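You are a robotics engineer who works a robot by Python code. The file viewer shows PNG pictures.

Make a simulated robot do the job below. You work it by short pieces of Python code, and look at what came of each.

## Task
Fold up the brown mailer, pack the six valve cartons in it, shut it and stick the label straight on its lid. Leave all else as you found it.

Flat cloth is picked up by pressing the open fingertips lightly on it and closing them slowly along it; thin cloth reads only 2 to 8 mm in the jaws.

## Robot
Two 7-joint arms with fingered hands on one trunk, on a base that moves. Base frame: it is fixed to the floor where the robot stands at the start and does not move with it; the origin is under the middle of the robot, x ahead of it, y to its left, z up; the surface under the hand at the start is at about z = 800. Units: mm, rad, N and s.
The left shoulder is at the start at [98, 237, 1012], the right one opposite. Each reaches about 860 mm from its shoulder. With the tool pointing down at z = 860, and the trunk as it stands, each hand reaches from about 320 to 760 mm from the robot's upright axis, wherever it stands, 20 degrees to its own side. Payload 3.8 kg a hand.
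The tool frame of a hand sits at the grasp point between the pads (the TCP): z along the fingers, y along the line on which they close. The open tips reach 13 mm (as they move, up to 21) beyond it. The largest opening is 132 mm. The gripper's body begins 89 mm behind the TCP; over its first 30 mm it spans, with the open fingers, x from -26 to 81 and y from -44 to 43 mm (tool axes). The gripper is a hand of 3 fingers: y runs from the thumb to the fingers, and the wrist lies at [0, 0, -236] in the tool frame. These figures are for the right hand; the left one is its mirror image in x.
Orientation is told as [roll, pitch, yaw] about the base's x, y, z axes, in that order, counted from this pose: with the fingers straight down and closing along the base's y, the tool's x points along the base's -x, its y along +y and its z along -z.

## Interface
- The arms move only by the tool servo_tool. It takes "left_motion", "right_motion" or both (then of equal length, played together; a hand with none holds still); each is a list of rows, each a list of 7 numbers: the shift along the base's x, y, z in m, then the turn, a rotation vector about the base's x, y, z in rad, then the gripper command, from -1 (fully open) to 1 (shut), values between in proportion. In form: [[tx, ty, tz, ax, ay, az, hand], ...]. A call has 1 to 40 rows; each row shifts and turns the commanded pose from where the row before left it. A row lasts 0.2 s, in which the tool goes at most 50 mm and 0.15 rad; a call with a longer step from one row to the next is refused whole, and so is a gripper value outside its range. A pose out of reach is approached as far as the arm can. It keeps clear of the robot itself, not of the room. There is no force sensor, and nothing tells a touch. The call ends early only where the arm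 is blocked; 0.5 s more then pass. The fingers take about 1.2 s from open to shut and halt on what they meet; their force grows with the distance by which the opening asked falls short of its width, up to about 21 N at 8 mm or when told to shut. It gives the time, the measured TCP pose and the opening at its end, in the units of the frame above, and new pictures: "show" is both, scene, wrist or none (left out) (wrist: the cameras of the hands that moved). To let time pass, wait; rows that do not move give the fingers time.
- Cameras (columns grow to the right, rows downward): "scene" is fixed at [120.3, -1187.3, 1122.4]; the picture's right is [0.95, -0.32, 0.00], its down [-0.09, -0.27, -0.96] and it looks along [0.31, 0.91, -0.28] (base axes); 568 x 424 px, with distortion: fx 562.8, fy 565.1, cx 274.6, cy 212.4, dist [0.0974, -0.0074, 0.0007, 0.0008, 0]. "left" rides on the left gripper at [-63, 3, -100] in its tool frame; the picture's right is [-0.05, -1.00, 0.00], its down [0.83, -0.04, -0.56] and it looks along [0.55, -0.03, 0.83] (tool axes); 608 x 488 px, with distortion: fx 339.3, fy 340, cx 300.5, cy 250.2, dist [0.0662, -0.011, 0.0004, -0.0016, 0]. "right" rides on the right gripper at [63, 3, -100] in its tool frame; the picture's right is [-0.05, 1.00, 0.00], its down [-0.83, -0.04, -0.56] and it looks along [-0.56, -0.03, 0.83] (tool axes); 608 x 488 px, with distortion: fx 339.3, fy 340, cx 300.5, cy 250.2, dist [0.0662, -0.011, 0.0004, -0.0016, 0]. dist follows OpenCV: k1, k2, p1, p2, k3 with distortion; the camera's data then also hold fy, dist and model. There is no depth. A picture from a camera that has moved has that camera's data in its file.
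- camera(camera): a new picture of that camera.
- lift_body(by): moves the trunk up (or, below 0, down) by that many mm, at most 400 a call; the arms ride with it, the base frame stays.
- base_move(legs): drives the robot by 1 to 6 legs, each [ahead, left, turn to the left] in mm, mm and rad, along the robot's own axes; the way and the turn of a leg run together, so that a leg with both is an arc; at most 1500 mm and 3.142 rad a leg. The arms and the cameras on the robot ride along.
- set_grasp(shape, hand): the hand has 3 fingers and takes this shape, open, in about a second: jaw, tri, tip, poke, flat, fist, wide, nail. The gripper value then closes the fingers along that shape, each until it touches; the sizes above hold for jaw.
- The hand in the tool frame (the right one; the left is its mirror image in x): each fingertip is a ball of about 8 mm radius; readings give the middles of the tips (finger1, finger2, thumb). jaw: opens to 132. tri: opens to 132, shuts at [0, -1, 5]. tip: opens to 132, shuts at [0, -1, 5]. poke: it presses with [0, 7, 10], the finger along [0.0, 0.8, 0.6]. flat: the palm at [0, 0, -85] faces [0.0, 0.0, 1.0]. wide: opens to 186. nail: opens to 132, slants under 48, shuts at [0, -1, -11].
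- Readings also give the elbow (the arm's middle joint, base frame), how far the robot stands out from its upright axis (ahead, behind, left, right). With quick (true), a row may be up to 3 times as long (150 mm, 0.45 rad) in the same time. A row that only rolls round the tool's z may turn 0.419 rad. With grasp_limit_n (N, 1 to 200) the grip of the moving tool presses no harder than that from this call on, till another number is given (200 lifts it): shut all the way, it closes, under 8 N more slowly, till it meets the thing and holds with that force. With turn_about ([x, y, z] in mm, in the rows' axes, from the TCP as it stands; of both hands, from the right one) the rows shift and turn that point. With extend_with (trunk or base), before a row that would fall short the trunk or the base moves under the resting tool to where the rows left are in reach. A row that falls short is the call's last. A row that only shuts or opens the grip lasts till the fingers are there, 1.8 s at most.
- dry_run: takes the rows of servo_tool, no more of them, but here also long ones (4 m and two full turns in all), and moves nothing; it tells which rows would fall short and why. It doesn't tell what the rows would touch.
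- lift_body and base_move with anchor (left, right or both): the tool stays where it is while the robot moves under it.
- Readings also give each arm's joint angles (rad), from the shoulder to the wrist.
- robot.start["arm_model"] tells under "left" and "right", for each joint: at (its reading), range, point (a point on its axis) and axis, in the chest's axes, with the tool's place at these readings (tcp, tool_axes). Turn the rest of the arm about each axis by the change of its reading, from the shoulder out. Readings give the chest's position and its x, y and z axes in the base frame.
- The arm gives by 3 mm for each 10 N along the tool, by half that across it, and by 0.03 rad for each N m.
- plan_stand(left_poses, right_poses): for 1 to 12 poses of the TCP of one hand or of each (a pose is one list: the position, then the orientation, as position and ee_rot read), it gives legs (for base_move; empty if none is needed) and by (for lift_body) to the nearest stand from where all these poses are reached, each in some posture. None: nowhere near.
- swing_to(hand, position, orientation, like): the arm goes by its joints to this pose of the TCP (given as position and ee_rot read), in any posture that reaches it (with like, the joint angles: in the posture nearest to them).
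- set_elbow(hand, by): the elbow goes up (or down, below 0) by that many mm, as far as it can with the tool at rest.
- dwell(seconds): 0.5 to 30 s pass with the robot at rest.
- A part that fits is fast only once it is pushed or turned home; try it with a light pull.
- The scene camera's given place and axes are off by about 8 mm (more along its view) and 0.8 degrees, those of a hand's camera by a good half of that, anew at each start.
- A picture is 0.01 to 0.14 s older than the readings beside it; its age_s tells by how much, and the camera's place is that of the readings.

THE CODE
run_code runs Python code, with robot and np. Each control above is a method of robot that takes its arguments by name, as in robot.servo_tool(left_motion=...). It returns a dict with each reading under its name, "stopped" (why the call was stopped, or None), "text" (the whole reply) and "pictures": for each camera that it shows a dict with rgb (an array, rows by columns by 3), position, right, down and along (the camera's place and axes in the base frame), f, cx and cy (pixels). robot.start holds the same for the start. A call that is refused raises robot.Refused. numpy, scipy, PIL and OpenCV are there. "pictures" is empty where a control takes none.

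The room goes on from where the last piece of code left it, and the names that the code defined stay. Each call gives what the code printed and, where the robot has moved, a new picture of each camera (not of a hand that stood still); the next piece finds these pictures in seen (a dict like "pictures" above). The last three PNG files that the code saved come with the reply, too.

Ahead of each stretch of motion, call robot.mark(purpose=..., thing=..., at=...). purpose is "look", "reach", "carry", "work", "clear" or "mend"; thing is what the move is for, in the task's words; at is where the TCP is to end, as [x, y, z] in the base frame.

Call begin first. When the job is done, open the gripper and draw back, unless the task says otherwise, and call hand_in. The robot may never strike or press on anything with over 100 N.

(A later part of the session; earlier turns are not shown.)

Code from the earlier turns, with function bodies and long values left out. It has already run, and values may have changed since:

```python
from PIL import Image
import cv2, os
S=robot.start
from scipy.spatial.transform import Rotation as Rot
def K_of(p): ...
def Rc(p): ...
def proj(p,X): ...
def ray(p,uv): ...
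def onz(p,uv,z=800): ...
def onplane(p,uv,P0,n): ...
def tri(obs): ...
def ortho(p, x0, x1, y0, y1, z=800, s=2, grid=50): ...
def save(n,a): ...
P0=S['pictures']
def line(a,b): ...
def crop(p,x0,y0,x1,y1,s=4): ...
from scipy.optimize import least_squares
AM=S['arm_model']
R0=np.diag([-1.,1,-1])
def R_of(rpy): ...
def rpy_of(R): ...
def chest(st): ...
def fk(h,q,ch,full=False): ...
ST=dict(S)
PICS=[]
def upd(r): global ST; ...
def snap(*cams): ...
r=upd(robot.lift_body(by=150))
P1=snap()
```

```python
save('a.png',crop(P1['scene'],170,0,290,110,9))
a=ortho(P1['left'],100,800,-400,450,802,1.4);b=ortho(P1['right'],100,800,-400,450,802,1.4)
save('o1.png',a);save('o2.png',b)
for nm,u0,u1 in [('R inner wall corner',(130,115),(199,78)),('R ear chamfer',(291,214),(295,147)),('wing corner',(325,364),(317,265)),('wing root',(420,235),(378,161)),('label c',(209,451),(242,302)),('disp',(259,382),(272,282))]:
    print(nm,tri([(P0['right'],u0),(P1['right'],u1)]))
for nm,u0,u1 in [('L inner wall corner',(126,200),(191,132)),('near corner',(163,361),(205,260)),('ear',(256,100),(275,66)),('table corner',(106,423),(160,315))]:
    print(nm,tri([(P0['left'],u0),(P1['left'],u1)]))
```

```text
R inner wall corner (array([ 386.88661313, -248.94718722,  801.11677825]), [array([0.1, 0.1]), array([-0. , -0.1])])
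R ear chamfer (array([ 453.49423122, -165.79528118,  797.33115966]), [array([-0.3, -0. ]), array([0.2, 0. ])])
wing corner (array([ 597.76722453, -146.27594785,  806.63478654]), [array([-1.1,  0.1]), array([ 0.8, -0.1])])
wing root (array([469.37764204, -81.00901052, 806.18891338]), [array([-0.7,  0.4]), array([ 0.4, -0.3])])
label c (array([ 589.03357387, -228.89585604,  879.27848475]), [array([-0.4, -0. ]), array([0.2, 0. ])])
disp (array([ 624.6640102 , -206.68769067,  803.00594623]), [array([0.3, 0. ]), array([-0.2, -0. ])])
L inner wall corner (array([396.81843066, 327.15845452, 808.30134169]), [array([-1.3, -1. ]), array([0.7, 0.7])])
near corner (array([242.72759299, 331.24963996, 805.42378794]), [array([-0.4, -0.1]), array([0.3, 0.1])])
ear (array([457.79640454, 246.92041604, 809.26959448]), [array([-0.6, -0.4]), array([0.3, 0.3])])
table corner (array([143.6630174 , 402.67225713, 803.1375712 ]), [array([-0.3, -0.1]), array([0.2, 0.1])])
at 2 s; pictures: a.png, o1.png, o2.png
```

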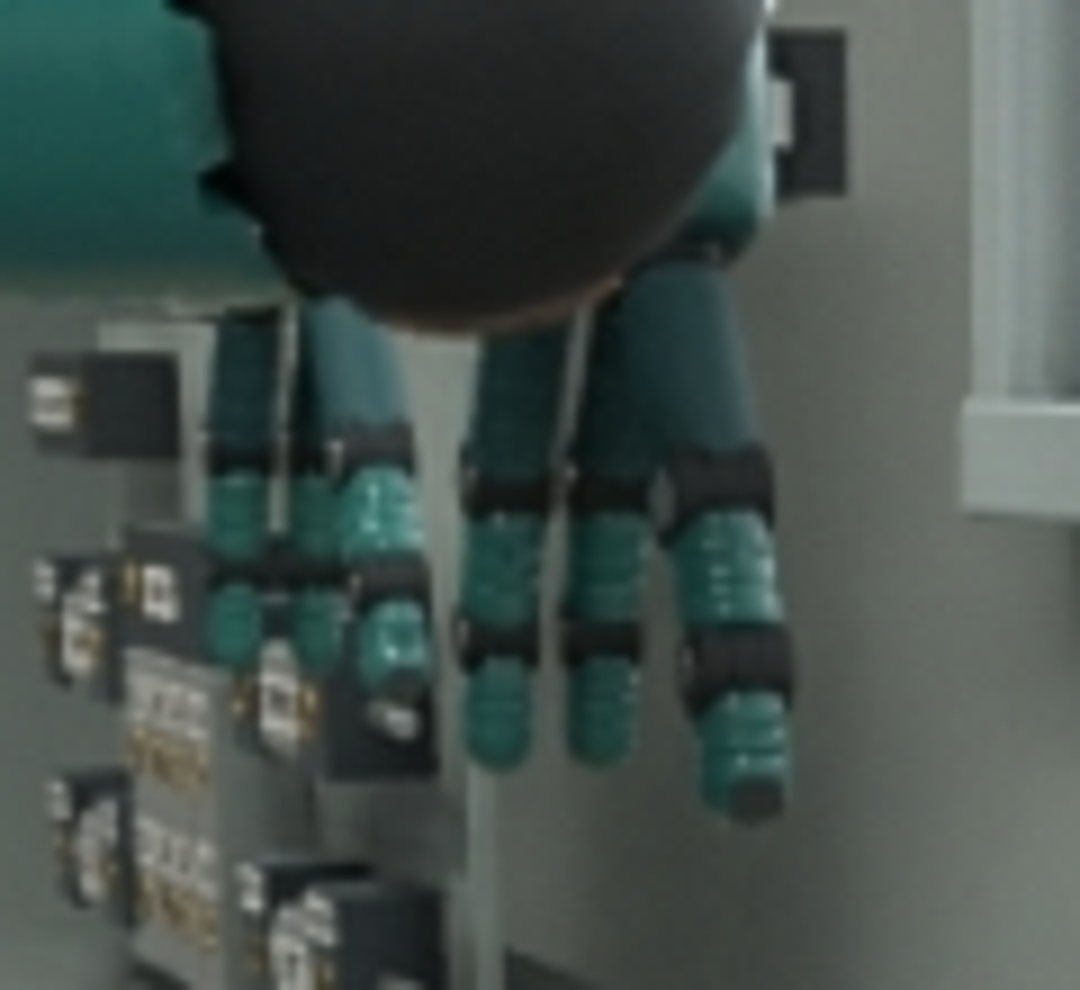

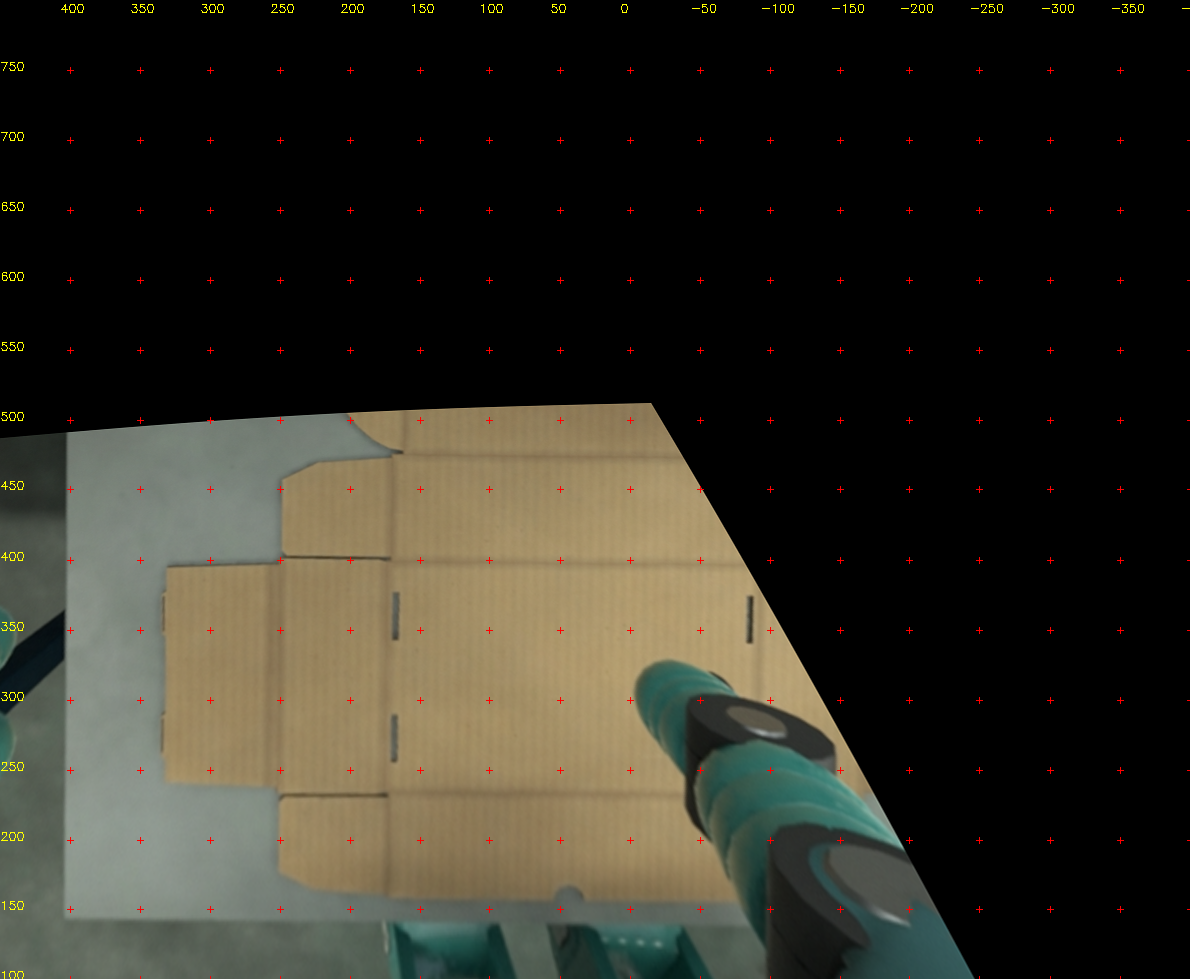

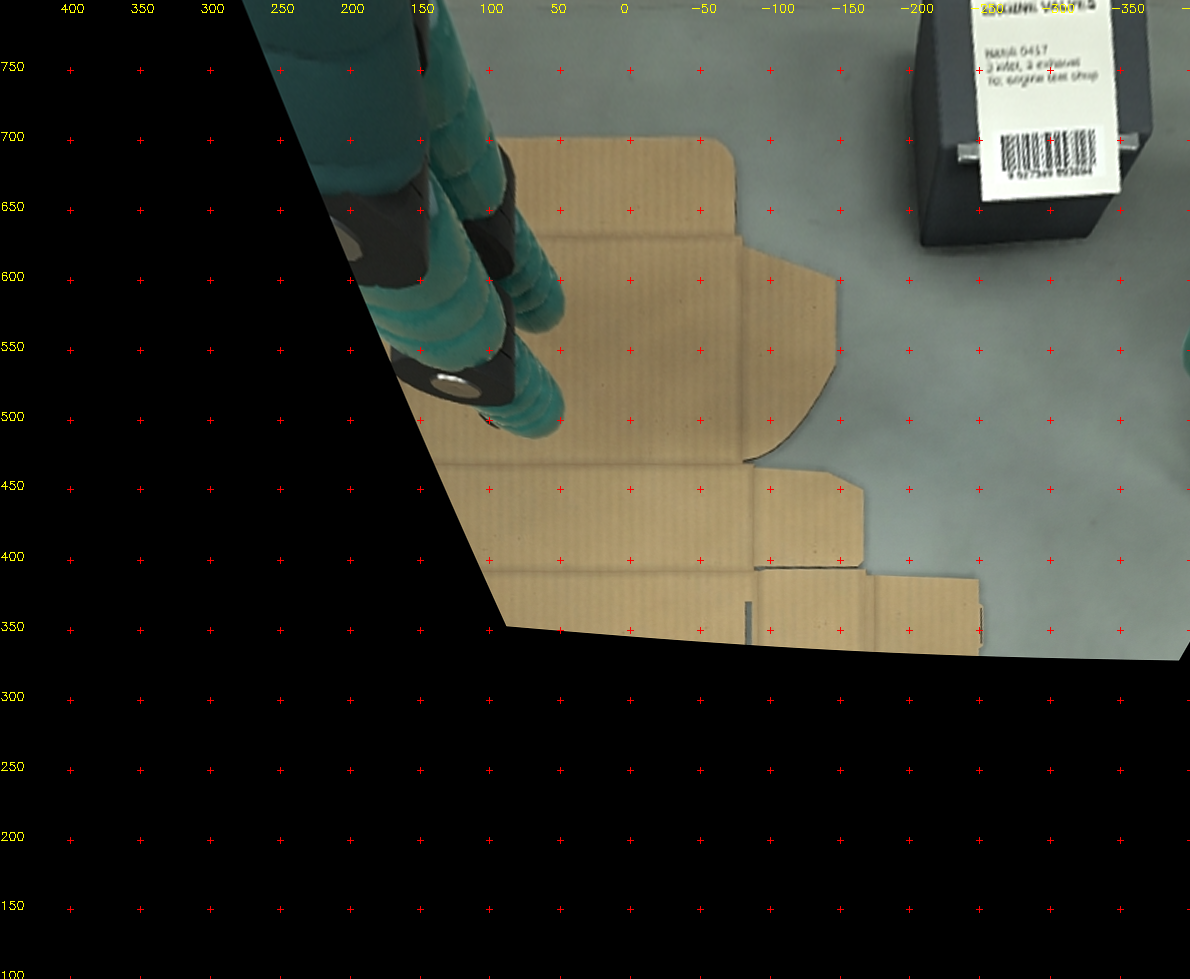

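```python
def ik(h,P,R,ch,q0=None,wm=0.02):
    rng=np.array(AM[h]['range']);mid=rng.mean(1);half=(rng[:,1]-rng[:,0])/2
    q0=np.clip(np.array(ST[h+'_joint angles'] if q0 is None else q0),rng[:,0]+1e-3,rng[:,1]-1e-3)
    def f(q):
        p,Q=fk(h,q,ch)
        return np.r_[(p-P)/10,Rot.from_matrix(Q@R.T).as_rotvec()*30,wm*10*((q-mid)/half)**3,wm*(q-q0)]
    s=least_squares(f,q0,bounds=(rng[:,0],rng[:,1]),max_nfev=60)
    p,Q,pts=fk(h,s.x,ch,True)
    return s.x,np.linalg.norm(p-P),np.linalg.norm(Rot.from_matrix(Q@R.T).as_rotvec()),(half-abs(s.x-mid)).min(),pts[3]
def ori(yaw=0,pitch=0,roll=0):
    # degrees: yaw about z first, then lean about base y (pitch<0: fingers point ahead), then about base x (roll>0: fingers point left)
    return Rot.from_euler('x',roll,degrees=True).as_matrix()@Rot.from_euler('y',pitch,degrees=True).as_matrix()@Rot.from_euler('z',yaw,degrees=True).as_matrix()@R0
tests=[('right',[150,-30,805],ori(90,-25)),('right',[270,-30,860],ori(90,-10)),('left',[313,120,805],ori(90)),('left',[300,120,805],ori(90,-40)),
('right',[570,-150,805],ori(0,0,25)),('right',[570,-150,805],ori(0,-20,25)),('left',[570,232,805],ori(0,-20,-25)),('right',[313,-255,805],ori(0,0,25)),('left',[313,338,805],ori(0,0,-25)),('right',[313,-70,850],ori(0)),('right',[313,140,830],ori(0))]
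ch=chest(ST)
for dx in(-150,-200,-250):
    print(dx)
    for h,P,R in tests:
        q,e,a,m,el=ik(h,np.array(P,float),R,(ch[0]+[dx,40,0],ch[1]))
        print('  ',h,P,q.round(2),round(e,1),round(a,2),round(m,2),el.round())
```

```text
-150
   right [150, -30, 805] [ 1.68  0.55 -1.94  2.4   0.7  -1.47 -0.74] 0.0 0.0 0.12 [ 212. -242. 1154.]
   right [270, -30, 860] [ 1.67  0.8  -1.58  2.    1.29 -1.26 -1.53] 0.0 0.0 0.51 [ 195. -312. 1186.]
   left [313, 120, 805] [ 1.58  0.72 -1.59  1.63 -1.66  1.21  1.26] 0.0 0.0 0.8 [ 200.  375. 1150.]
   left [300, 120, 805] [ 1.48  0.72 -1.76  2.12 -2.71  1.42  2.02] 0.0 0.0 0.15 [ 190.  387. 1115.]
   right [570, -150, 805] [ 1.47  0.43 -0.96  0.19  1.69 -1.25 -1.64] 47.9 0.12 0.15 [ 206. -220. 1102.]
   right [570, -150, 805] [ 1.38  0.42 -0.63  0.25  1.4  -1.03 -1.63] 0.4 0.0 0.22 [ 200. -230. 1083.]
   left [570, 232, 805] [ 1.43  0.46 -1.15  0.24 -1.22  0.96 -1.65] 0.5 0.0 0.21 [ 201.  310. 1088.]
   right [313, -255, 805] [ 0.86  1.22 -0.85  1.58  1.74 -1.17 -1.19] 0.0 0.0 0.84 [  46. -471. 1088.]
   left [313, 338, 805] [ 1.04  1.3  -1.14  1.58 -1.25  1.03 -1.24] 0.0 0.0 0.93 [  58.  551. 1126.]
   right [313, -70, 850] [ 1.59  0.84 -1.5   1.72  1.52 -1.29 -0.35] 0.0 0.0 0.71 [ 188. -329. 1169.]
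   right [313, 140, 830] [ 1.69  0.21 -1.5   1.16  1.54 -1.33 -0.27] 0.0 0.0 0.61 [ 207. -130. 1138.]
-200
   right [150, -30, 805] [ 1.57  0.67 -1.79  2.29  0.71 -1.43 -1.  ] 0.0 0.0 0.23 [ 151. -286. 1137.]
   right [270, -30, 860] [ 1.65  0.77 -1.54  1.81  1.34 -1.25 -1.7 ] 0.0 0.0 0.7 [ 148. -305. 1179.]
   left [313, 120, 805] [ 1.59  0.64 -1.58  1.39 -1.59  1.21  1.08] 0.0 0.0 0.79 [ 156.  352. 1146.]
   left [300, 120, 805] [ 1.47  0.73 -1.7   1.96 -2.67  1.3   1.89] 0.0 0.0 0.2 [ 139.  390. 1115.]
   right [570, -150, 805] [ 1.47  0.42 -0.92  0.19  1.65 -1.19 -1.62] 79.7 0.19 0.15 [ 157. -218. 1105.]
   right [570, -150, 805] [ 1.44  0.41 -0.94  0.19  1.7  -0.92 -1.65] 34.1 0.07 0.16 [ 153. -218. 1091.]
   left [570, 232, 805] [ 1.46  0.43 -1.26  0.19 -1.11  0.89 -1.67] 34.3 0.07 0.16 [ 153.  298. 1091.]
   right [313, -255, 805] [ 0.98  1.1  -0.89  1.34  1.76 -1.24 -1.28] 0.0 0.0 0.77 [  33. -442. 1080.]
   left [313, 338, 805] [ 1.15  1.18 -1.2   1.34 -1.2   1.1  -1.34] 0.0 0.0 0.91 [  44.  523. 1118.]
   right [313, -70, 850] [ 1.59  0.76 -1.48  1.49  1.56 -1.32 -0.51] 0.0 0.0 0.69 [ 147. -307. 1162.]
   right [313, 140, 830] [ 1.68  0.11 -1.44  0.84  1.54 -1.37 -0.5 ] 0.0 0.0 0.51 [ 147. -101. 1128.]
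-250
   right [150, -30, 805] [ 1.53  0.72 -1.7   2.15  0.76 -1.36 -1.19] 0.0 0.0 0.36 [  95. -304. 1131.]
   right [270, -30, 860] [ 1.64  0.72 -1.51  1.6   1.38 -1.25 -1.87] 0.0 0.0 0.76 [ 103. -290. 1171.]
   left [313, 120, 805] [ 1.6   0.54 -1.56  1.09 -1.52  1.24  0.88] 0.0 0.0 0.77 [ 111.  318. 1137.]
   left [300, 120, 805] [ 1.48  0.71 -1.66  1.79 -2.61  1.18  1.78] 0.0 0.0 0.26 [  92.  383. 1117.]
   right [570, -150, 805] [ 1.48  0.42 -0.9   0.19  1.61 -1.12 -1.61] 112.7 0.27 0.15 [ 107. -215. 1107.]
   right [570, -150, 805] [ 1.44  0.4  -0.9   0.19  1.65 -0.86 -1.63] 69.7 0.14 0.15 [ 104. -214. 1094.]
   left [570, 232, 805] [ 1.47  0.42 -1.31  0.19 -1.08  0.82 -1.65] 69.8 0.14 0.16 [ 104.  294. 1094.]
   right [313, -255, 805] [ 1.11  0.96 -0.91  1.04  1.75 -1.31 -1.41] 0.0 0.0 0.69 [  23. -402. 1075.]
   left [313, 338, 805] [ 1.25  1.02 -1.24  1.04 -1.14  1.18 -1.46] 0.0 0.0 0.83 [  32.  484. 1110.]
   right [313, -70, 850] [ 1.59  0.66 -1.44  1.21  1.58 -1.35 -0.69] 0.0 0.0 0.66 [ 106. -275. 1152.]
   right [313, 140, 830] [ 1.71 -0.15 -1.26  0.2   1.46 -1.38 -0.89] 4.8 0.01 0.16 [  61.  -25. 1123.]
at 2 s; pictures: none, as the robot has not moved
```

```python
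robot.mark(purpose='reach',thing='brown mailer',at=[271,-117,1048])
r=upd(robot.base_move(legs=[[-140,38,0]])); print(r['text'])
r=upd(robot.set_grasp(shape='nail',hand='right')); print(r['text'])
P2=snap()
```

```text
t: 4.3
left_position: [289.9, 261.6, 1048.9]
left_ee_rot: [0.001, 0.003, 0.002]
left_opening: 132.1
left_shape: jaw
left_fingertips: [[-11.6, 73.8, 5.5], [11.6, 73.8, 4.8], [0.1, -74.9, 4.1]]
left_joint angles: [1.384, 1.114, -0.698, 1.913, -1.478, 1.948, -0.469]
left_elbow: [139.0, 492.3, 1172.2]
right_position: [270.9, -118.2, 1048.0]
right_ee_rot: [-0.004, 0.001, 0.0]
right_opening: 132.0
right_shape: jaw
right_fingertips: [[12.2, 73.3, 5.0], [-12.1, 73.9, 4.6], [0.3, -75.3, 3.3]]
right_joint angles: [1.473, 0.974, -0.764, 1.967, 1.677, -1.946, -0.26]
right_elbow: [171.0, -379.6, 1173.2]
trunk travel left (down, up): [-464.0, 17.0]
robot x, y, heading: [-140.4, 37.9, 0.005]
stands out: [519.0, 280.0, 530.0, 488.0]
chest position: [-143.0, 36.8, 1169.2]
chest axes: [[0.9791, 0.0015, -0.2033], [-0.0015, 1.0, 0.0001], [0.2033, 0.0002, 0.9791]]
t: 5.2
left_position: [289.4, 261.7, 1048.9]
left_ee_rot: [0.0, 0.002, 0.002]
left_opening: 132.1
left_shape: jaw
left_fingertips: [[-11.6, 73.8, 5.5], [11.6, 73.8, 4.8], [0.1, -74.9, 4.1]]
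left_joint angles: [1.384, 1.114, -0.698, 1.913, -1.48, 1.948, -0.469]
left_elbow: [139.7, 493.4, 1173.0]
right_position: [270.4, -118.0, 1048.0]
right_ee_rot: [-0.002, -0.001, 0.001]
right_opening: 132.0
right_shape: nail
right_fingertips: [[12.2, 73.3, 5.0], [-12.1, 73.9, 4.6], [0.3, -75.3, 3.3]]
right_joint angles: [1.473, 0.974, -0.764, 1.967, 1.677, -1.946, -0.26]
right_elbow: [171.0, -379.6, 1173.2]
trunk travel left (down, up): [-464.0, 17.0]
robot x, y, heading: [-140.6, 38.0, 0.005]
stands out: [518.0, 280.0, 530.0, 488.0]
chest position: [-142.9, 37.9, 1169.2]
chest axes: [[0.9792, 0.0014, -0.2028], [-0.0015, 1.0, 0.0], [0.2028, 0.0003, 0.9792]]
at 5 s; pictures: scene, right, left
```

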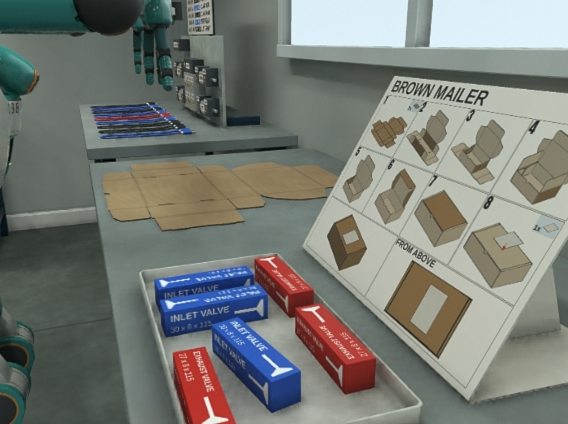

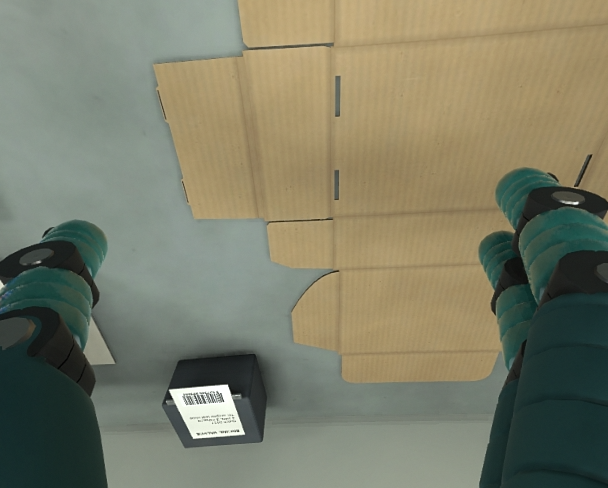

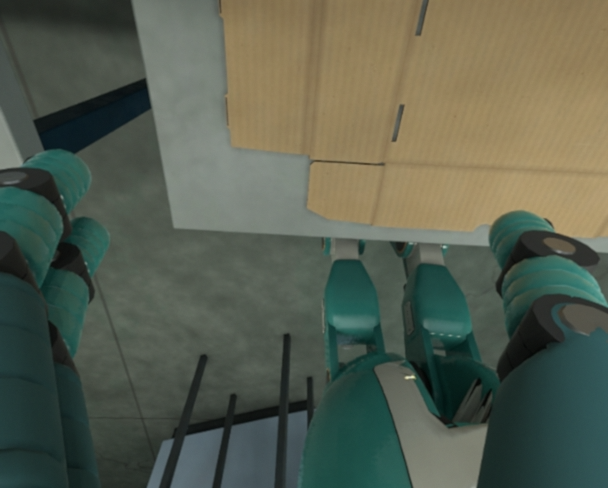

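```python
def pose(h): return np.array(ST[h+'_position'],float),R_of(ST[h+'_ee_rot'])
CMD={h:[*pose(h),132.] for h in('left','right')}
def sync(*hs):
    for h in hs or('left','right'): CMD[h][0],CMD[h][1]=pose(h)
def gval(o): return float(np.clip(1-2*o/132.,-1,1))
def lerp(a,b,t):
    rv=Rot.from_matrix(b[1]@a[1].T).as_rotvec()
    return [a[0]+(b[0]-a[0])*t,Rot.from_rotvec(rv*t).as_matrix()@a[1],a[2]+(b[2]-a[2])*t]
def need(a,b,v,w):
    return max(np.linalg.norm(b[0]-a[0])/v,np.linalg.norm(Rot.from_matrix(b[1]@a[1].T).as_rotvec())/w,abs(b[2]-a[2])/25.)
def W(p=None,R=None,o=None,v=None): return (p,R,o,v)
def expand(left=None,right=None,v=40.,w=0.14):
    # waypoint lists of equal length -> lists of poses, one per row
    wp={h:x for h,x in(('left',left),('right',right)) if x is not None}
    n=max(len(x) for x in wp.values()); cur={h:list(CMD[h]) for h in wp}; out={h:[] for h in wp}
    for i in range(n):
        tg={};k=1
        for h in wp:
            x=wp[h][i] if i<len(wp[h]) and wp[h][i] is not None else W()
            c=cur[h]; tg[h]=[c[0] if x[0] is None else np.array(x[0],float),c[1] if x[1] is None else x[1],c[2] if x[2] is None else float(x[2])]
            k=max(k,int(np.ceil(need(c,tg[h],x[3] or v,w)-1e-6)))
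        for h in wp:
            out[h]+=[lerp(cur[h],tg[h],(j+1)/k) for j in range(k)]; cur[h]=tg[h]
    return out
def rows_of(h,ps,c=None):
    c=c or CMD[h];rows=[]
    for p in ps:
        rows.append([*((p[0]-c[0])/1000),*Rot.from_matrix(p[1]@c[1].T).as_rotvec(),gval(p[2])]);c=p
    return [[float(x) for x in r] for r in rows]
def report(*hs):
    for h in hs or('left','right'):
        p,R=pose(h)
        print(h,'pos',p,'err',(p-CMD[h][0]).round(1),'rot err',np.degrees(Rot.from_matrix(R@CMD[h][1].T).as_rotvec()).round(1),'open',ST[h+'_opening'],'tips',ST[h+'_fingertips'],'\n    q',ST[h+'_joint angles'],'elb',ST[h+'_elbow'],'t',ST['t'])
def tips(h):
    p,R=pose(h); return np.array(ST[h+'_fingertips'])@R.T+p
def play(out,quiet=False,**kw):
    n=len(next(iter(out.values())))
    for s in range(0,n,40):
        a={h+'_motion':rows_of(h,out[h][s:s+40]) for h in out}
        r=upd(robot.servo_tool(**a,**kw))
        for h in out: CMD[h]=list(out[h][s:s+40][-1])
        if r.get('stopped'):
            print(r['text']); report(*out); sync(*out); return False
    if not quiet: report(*out)
    return True
def go(left=None,right=None,v=40.,w=0.14,quiet=False,**kw): return play(expand(left,right,v,w),quiet,**kw)
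def dry(left=None,right=None,v=40.,w=0.14):
    out=expand(left,right,v,w); n=len(next(iter(out.values())))
    idx=list(range(n)) if n<=40 else sorted(set(np.linspace(0,n-1,40).round().astype(int)))
    r=robot.dry_run(**{h+'_motion':rows_of(h,[out[h][i] for i in idx]) for h in out}); print(n,'rows:',r['text'])
L=[W([313,125,870],ori(90),50)];R_=[W([160,-30,870],ori(90,-15),44)]
dry(L,R_)
robot.mark(purpose='reach',thing='brown mailer front wall',at=[160,-30,870])
go(L,R_)
P3=snap()
```

```text
12 rows: every row is in reach
left fingertips at the last pose, as now bent (base frame): [[240.0, 137.0, 865.0], [240.0, 113.0, 865.0], [389.0, 125.0, 866.0]]
right fingertips at the last pose, as now bent (base frame): [[90.0, -43.0, 847.0], [90.0, -19.0, 847.0], [233.0, -31.0, 887.0]]
left pos [313.2 125.  870.9] err [0.2 0.  0.9] rot err [-0.2 -0.2  0.2] open 51.2 tips [[-12.2, 34.9, 5.4], [11.6, 35.0, 5.1], [-0.7, -33.6, 4.2]] 
    q [1.377, 0.742, -1.127, 1.74, -1.792, 1.599, 1.246] elb [189.3, 399.2, 1107.3] t 8.1
right pos [157.4 -28.4 872.6] err [-2.6  1.6  2.6] rot err [0.1 0.  0.3] open 48.5 tips [[11.8, 31.0, -11.7], [-12.9, 30.8, -10.5], [0.2, -32.8, -11.4]] 
    q [1.442, 0.726, -1.395, 2.435, 1.04, -1.66, -1.147] elb [196.4, -310.7, 1113.6] t 8.1
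at 8 s; pictures: scene, right, left
```

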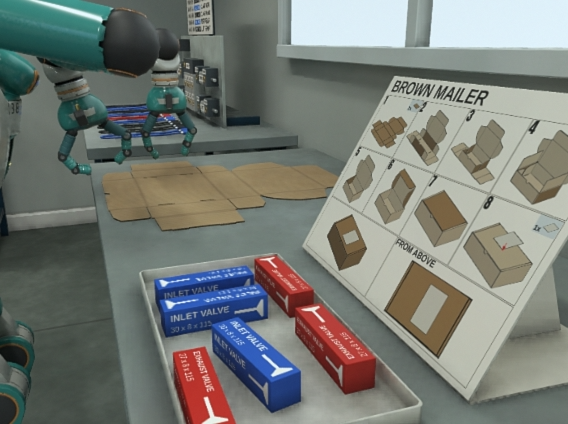

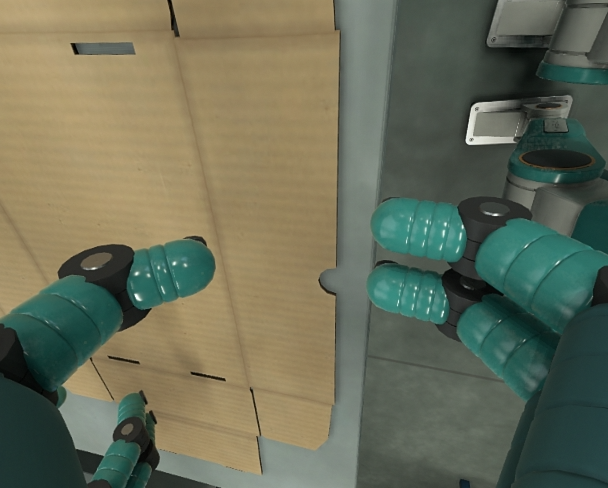

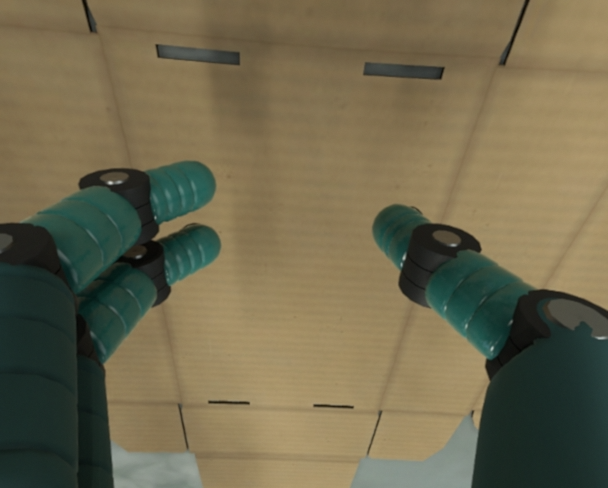

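```python
save('a.png',crop(P3['scene'],40,60,210,190,8))
save('b.png',crop(P3['right'],330,170,608,400,5))
save('c.png',crop(P3['right'],0,200,260,420,5))
print(robot.camera(camera='right')['text'])
def tool_cam(p,h,st=None):
    st=st or ST; P=np.array(st[h+'_position']);R=R_of(st[h+'_ee_rot']);q=dict(p)
    q['position']=R.T@(p['position']-P)
    for k in('right','down','along'): q[k]=R.T@p[k]
    return q
tc=tool_cam(P3['right'],'right');print(tc['position'])
print(proj(tc,np.array(ST['right_fingertips'])))
tl=tool_cam(P3['left'],'left');print(tl['position']);print(proj(tl,np.array(ST['left_fingertips'])))
```

```text
taken
[  63.7565994     2.37769969 -100.89441301]
[[405.11267984 224.63961361]
 [395.13556489 285.92621301]
 [202.49612777 264.52315091]]
[ -62.09936967    2.29050524 -103.19409805]
[[197.44739096 192.22111492]
 [204.38130096 250.67093119]
 [389.59584783 232.04653986]]
at 8 s; pictures: a.png, b.png, c.png
```

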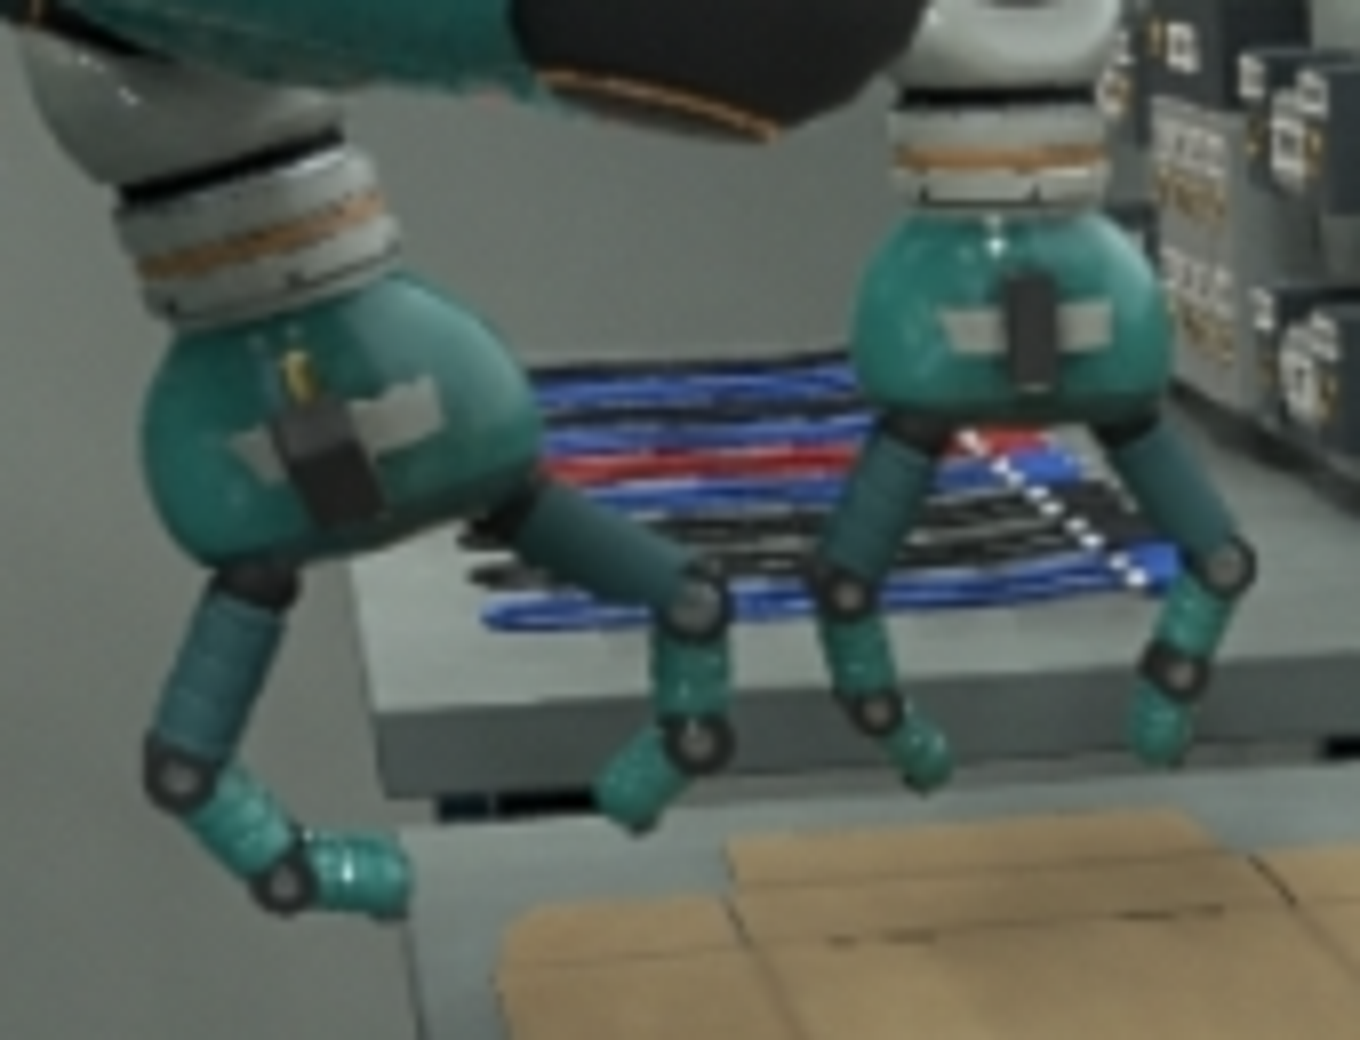

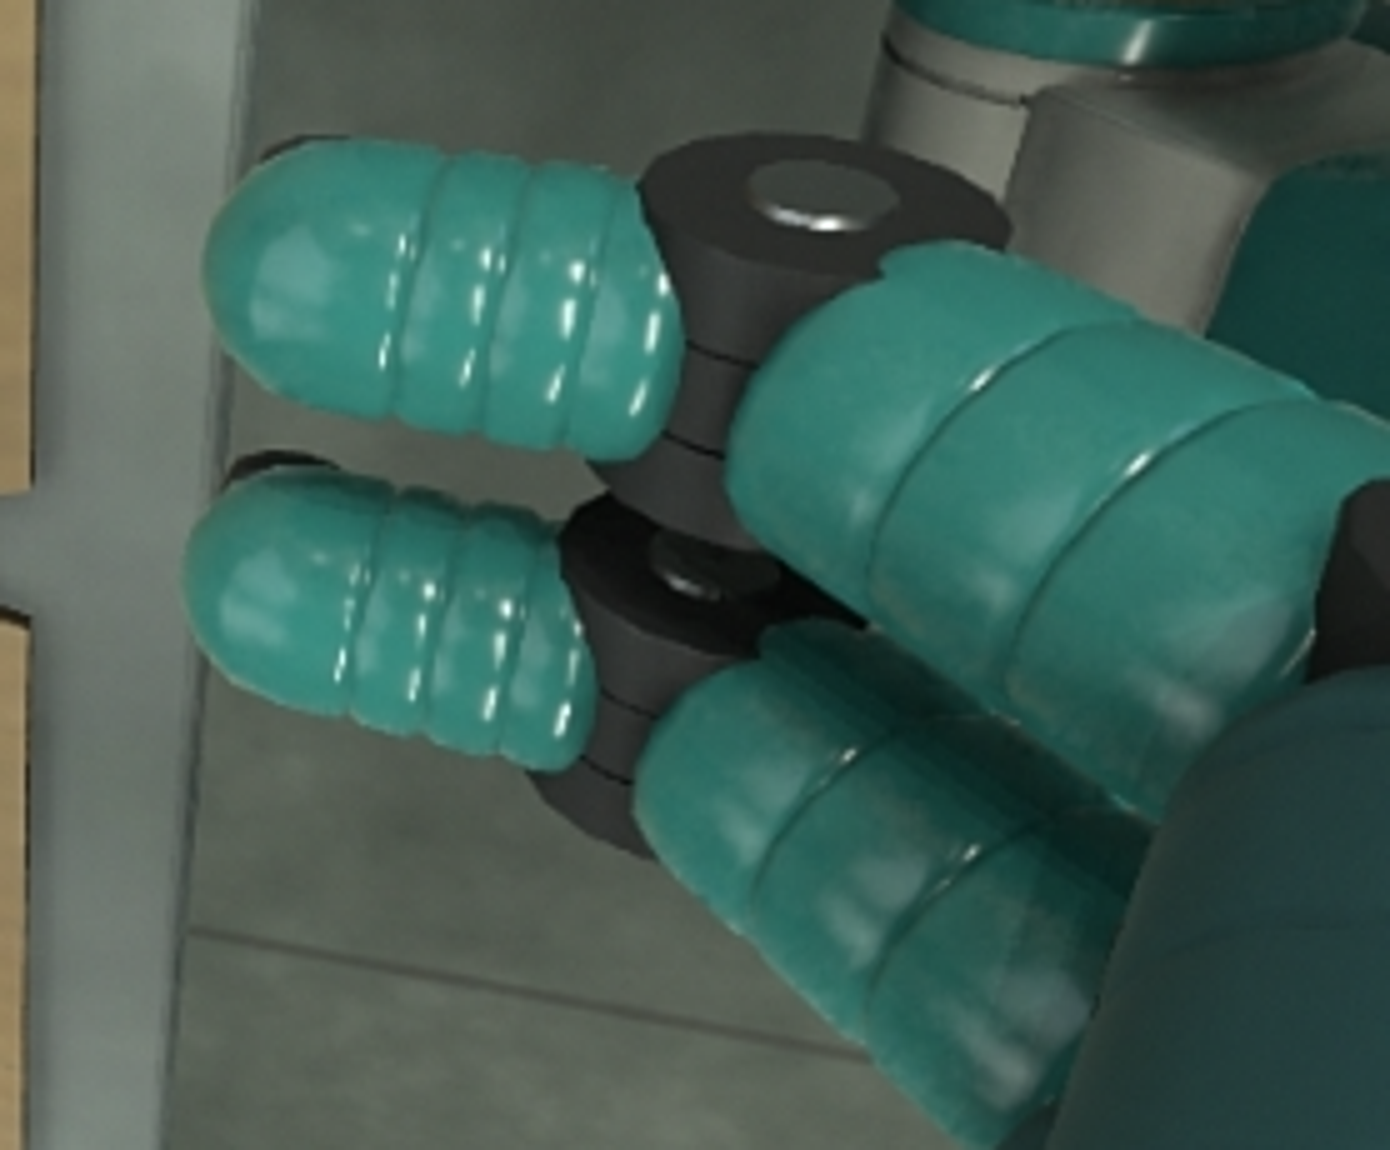

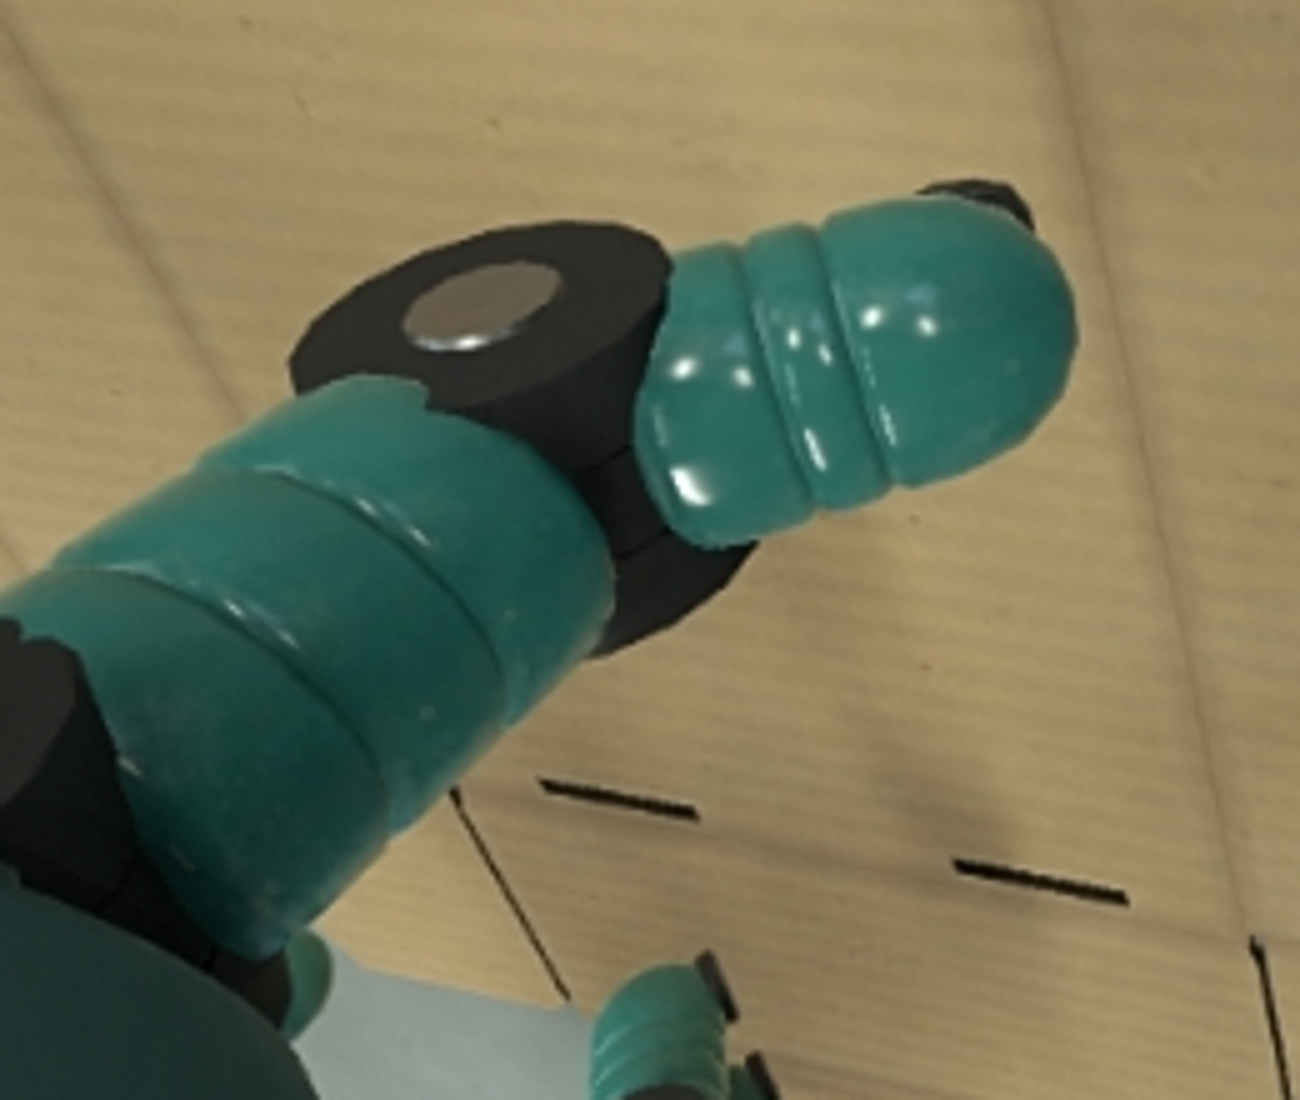

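```python
MOUNT={}
for h in('left','right'):
    t=tool_cam(P0[h],h,S);MOUNT[h]=(t['position'],Rc(t));print(h,t['position'].round(1),Rc(t).round(4))
def tcp_from(p,h):
    R=Rc(p).T@MOUNT[h][1]; return p['position']-R@MOUNT[h][0],R
for PP in(P1,P2,P3,seen):
    for h in('left','right'):
        p,R=tcp_from(PP[h],h);print(h,p.round(1),rpy_of(R).round(3))
ims={'l0':P0['left'],'r0':P0['right'],'l1':P1['left'],'r1':P1['right'],'l2':P2['left'],'r2':P2['right'],'l3':P3['left'],'r3':P3['right']}
oo={k:ortho(p,120,720,-270,420,802,1.0,0) for k,p in ims.items()}
save('a.png',np.vstack([np.hstack([oo['l2'],oo['r2']]),np.hstack([oo['l3'],oo['r3']])]))
save('b.png',ortho(P3['right'],130,400,-120,340,802,3))
```

```text
left [ -62.8    3.1 -100.5] [[-5.250e-02 -9.986e-01  4.000e-04]
 [ 8.300e-01 -4.390e-02 -5.560e-01]
 [ 5.552e-01 -2.880e-02  8.312e-01]]
right [  63.     3.2 -101.1] [[-0.053   0.9986  0.002 ]
 [-0.8304 -0.0429 -0.5556]
 [-0.5547 -0.0311  0.8315]]
left [ 431.5  223.6 1047.6] [0.001 0.005 0.001]
right [ 410.9 -157.4 1047.8] [0.001 0.005 0.001]
left [ 290.3  261.3 1049.7] [-0.002  0.002  0.001]
right [ 269.5 -119.4 1048.6] [0.001 0.001 0.001]
left [314.1 124.8 873.3] [-0.004 -0.002  1.574]
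right [158.1 -29.2 872.5] [-2.590e-01 -1.000e-03  1.576e+00]
left [314.1 124.8 873.3] [-0.004 -0.002  1.574]
right [158.1 -29.2 872.5] [-2.590e-01 -1.000e-03  1.576e+00]
at 8 s; pictures: a.png, b.png
```

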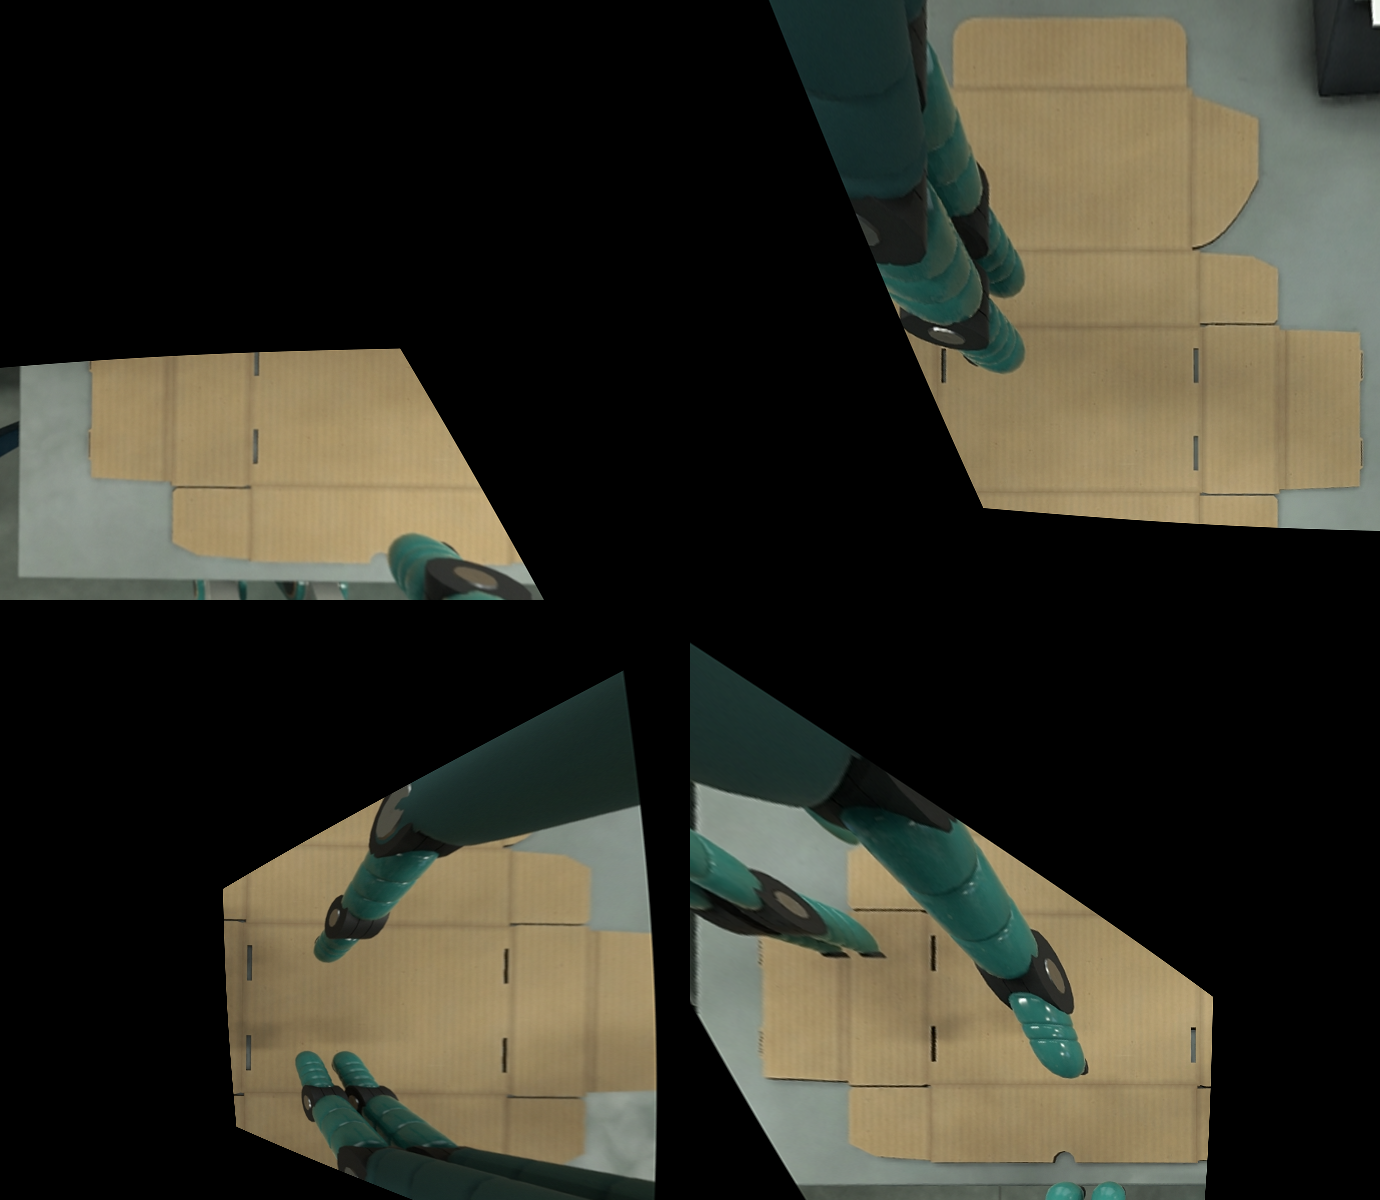

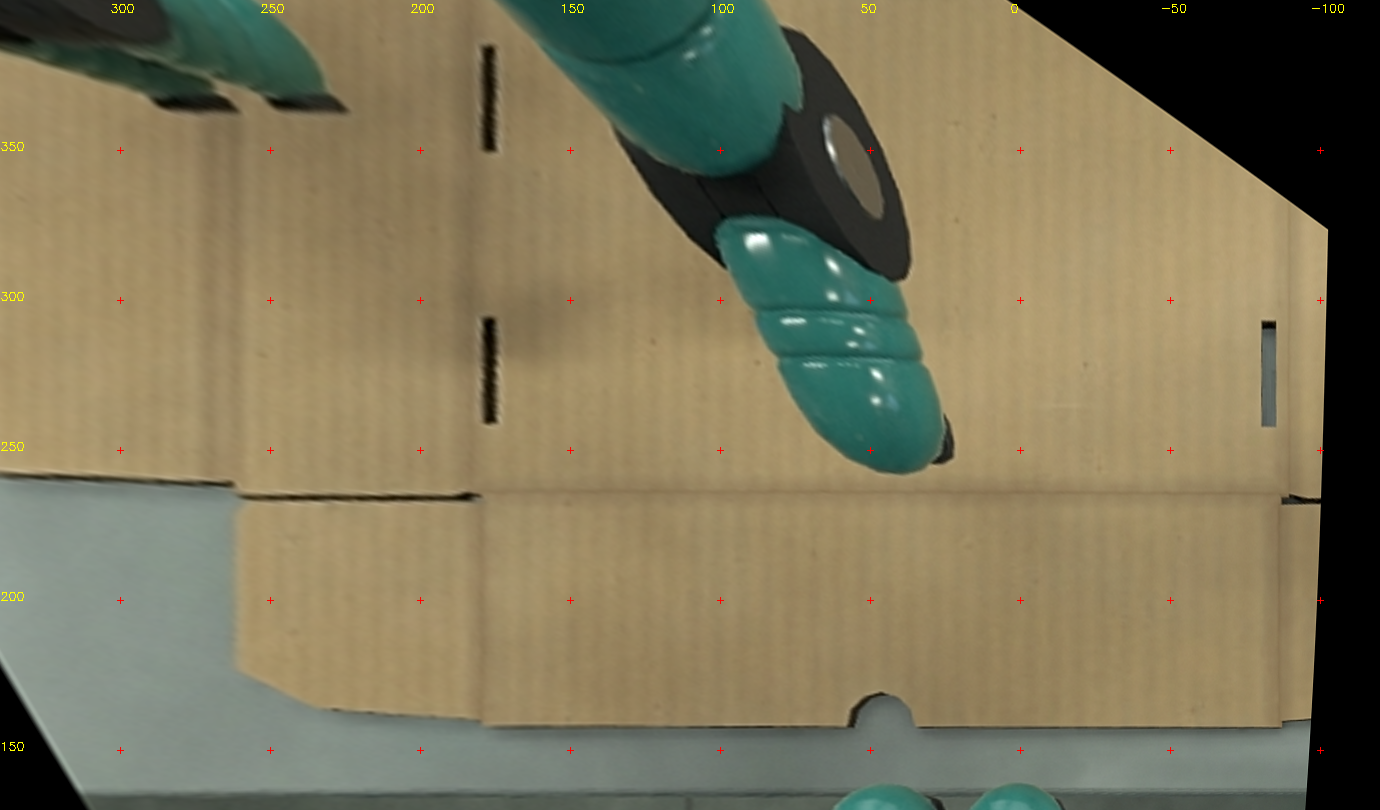

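```python
from scipy.ndimage import map_coordinates,gaussian_filter
def corr(p,c):
    q=dict(p);R=Rc(p);q['position']=p['position']+R.T@c[:3];R2=Rot.from_rotvec(c[3:6]).as_matrix()@R
    q['right'],q['down'],q['along']=R2;return q
names=['F','E','I','c0','c1','sx0','sx1','sy0','sy1','Wy','T','Ty','et']
g0=np.array([160,207,290,80,78,27,60,122.5,127,187,392,116,154.])
def edges(g):
    F,E,I,c0,c1,sx0,sx1,sy0,sy1,Wy,T,Ty,et=g;out=[]
    def seg(a,b,n,k):
        for t in np.linspace(0,1,k):
            p=np.array(a)*(1-t)+np.array(b)*t
            for s in(1,-1): out.append([p[0],p[1]*s,n[0],n[1]*s])
    seg((-F,20),(-F,120),(-1,0),8); seg((T,0),(T,90),(1,0),6); seg((235,Wy),(280,Wy),(0,1),4); seg((330,Ty),(365,Ty),(0,1),3)
    for m in(1,-1):
        seg((m*95,E),(m*135,E),(0,1),4); seg((m*2,I),(m*20,I),(0,1),2); seg((m*66,I),(m*73,I),(0,1),2)
        seg((m*c0,222),(m*c1,284),(m,0),5)
        seg((m*33,sy0),(m*54,sy0),(0,1),3);seg((m*33,sy1),(m*54,sy1),(0,-1),3)
        seg((m*sx0,124.7),(m*sx0,124.8),(m,0),2);seg((m*sx1,124.7),(m*sx1,124.8),(-m,0),2)
    return np.array(out)
def b2w(b,uv,z=None):
    c,s=np.cos(b[2]),np.sin(b[2]);uv=np.asarray(uv,float)
    return np.stack([b[0]+c*uv[...,0]-s*uv[...,1],b[1]+s*uv[...,0]+c*uv[...,1],np.full(uv.shape[:-1],b[3] if z is None else z)],-1)
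ims['s']=P2['scene']
keys=list(ims);BR={}
for k,p in ims.items():
    a=p['rgb'].astype(float);BR[k]=a[...,0]-a[...,2]
def unpack(x): return x[:4],x[4:17],{'l':x[17:23],'r':x[23:29],'s':x[29:35]},x[35:].reshape(-1,6)
x=np.r_[314,42,0.008,802,g0,np.zeros(18),np.zeros(6*len(keys))]
x[29:35]=[0,0,0,0.0,0,0]
def cam_k(k,cc,nz): return corr(corr(ims[k],cc[k[0]]),nz[keys.index(k)])
def measure(x,rad,use):
    b,g,cc,nz=unpack(x);E=edges(g);obs=[]
    for k in use:
        p=cam_k(k,cc,nz);u=proj(p,b2w(b,E[:,:2]));u2=proj(p,b2w(b,E[:,:2]+E[:,2:]));tn=proj(p,b2w(b,E[:,:2]+E[:,[3,2]]))
        H,Wd=BR[k].shape
        for i in range(len(E)):
            if not np.isfinite(u[i]).all() or not(8<u[i,0]<Wd-8 and 8<u[i,1]<H-8):continue
            t=tn[i]-u[i];t/=np.linalg.norm(t);n=np.array([t[1],-t[0]]);n*=np.sign(n@(u2[i]-u[i]))
            ss=np.arange(-rad-2,rad+2.01,0.25);pp=u[i]+ss[:,None]*n
            pr=map_coordinates(BR[k],[pp[:,1],pp[:,0]],order=1,mode='nearest')
            G=map_coordinates(ims[k]['rgb'][...,1].astype(float)-ims[k]['rgb'][...,0],[pp[:,1],pp[:,0]],order=1,mode='nearest')
            if G.max()>22:continue
            d=-np.gradient(gaussian_filter(pr,2));j=np.argmax(d[8:-8])+8
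            if pr[j-8]-pr[j+8]<22 or j in(8,len(d)-9):continue
            obs.append((k,i,*pp[j],*n))
    return obs
tipobs=[('r3',[11.8,31.0,-11.7],(400.5,224.4)),('r3',[-12.9,30.8,-10.5],(392,286.5)),('r3',[0.2,-32.8,-11.4],(188.6,267))]
def solve(x,obs):
    grp={k:np.array([o[1:] for o in obs if o[0]==k]) for k in keys};grp={k:v for k,v in grp.items() if len(v)}
    def f(x):
        b,g,cc,nz=unpack(x);E=edges(g);r=[]
        for k,o in grp.items():
            u=proj(cam_k(k,cc,nz),b2w(b,E[o[:,0].astype(int),:2]));r.append(((u-o[:,1:3])*o[:,3:5]).sum(1)/0.5)
        r.append((nz/[.8,.8,.8,.002,.002,.002]).ravel())
        for k,s in(('l',1),('r',1),('s',2)): r.append(cc[k]/np.array([3,3,4,.005,.005,.005])/s)
        r.append((g-g0)/10)
        return np.nan_to_num(np.concatenate(r))
    s=least_squares(f,x,loss='soft_l1',x_scale='jac',max_nfev=12);return s.x,np.sqrt(np.mean(s.fun**2))
use=[k for k in keys if k!='s']
for rad in(8,5,3):
    obs=measure(x,rad,use);x,e=solve(x,obs);print(rad,len(obs),e)
b,g,cc,nz=unpack(x);print(b,dict(zip(names,g.round(1))));print({k:v.round(4) for k,v in cc.items()});print(nz.round(3))
```

```text
8 337 2.33840245111009
5 381 0.6580921615786522
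3 378 0.3585590707203652
[ 3.12312875e+02  4.19266214e+01 -4.75026087e-03  8.05933087e+02] {'F': np.float64(156.9), 'E': np.float64(205.5), 'I': np.float64(286.5), 'c0': np.float64(78.8), 'c1': np.float64(76.3), 'sx0': np.float64(26.5), 'sx1': np.float64(60.1), 'sy0': np.float64(122.3), 'sy1': np.float64(126.9), 'Wy': np.float64(185.9), 'T': np.float64(386.3), 'Ty': np.float64(115.4), 'et': np.float64(154.0)}
{'l': array([ 9.1760e-01,  3.1360e+00,  3.0359e+00,  3.3000e-03, -6.0000e-04,
        6.8000e-03]), 'r': array([ 2.0538e+00,  1.1271e+00,  1.7395e+00, -2.4000e-03,  5.0000e-04,
       -3.8000e-03]), 's': array([-0., -0., -0., -0.,  0., -0.])}
[[-0.114 -0.004 -0.533 -0.001 -0.001 -0.   ]
 [-0.7    0.018 -0.11   0.     0.     0.   ]
 [ 0.908  0.085  0.288  0.002 -0.001 -0.001]
 [ 0.05  -0.039  0.375  0.     0.    -0.   ]
 [-0.509  0.318  0.301  0.001  0.001  0.001]
 [ 0.892  0.519 -0.316  0.001  0.    -0.001]
 [ 0.003 -0.231 -0.011 -0.001  0.001  0.   ]
 [-0.029 -0.375  0.129 -0.002 -0.001  0.   ]
 [ 0.     0.     0.     0.     0.     0.   ]]
at 8 s; pictures: none, as the robot has not moved
```

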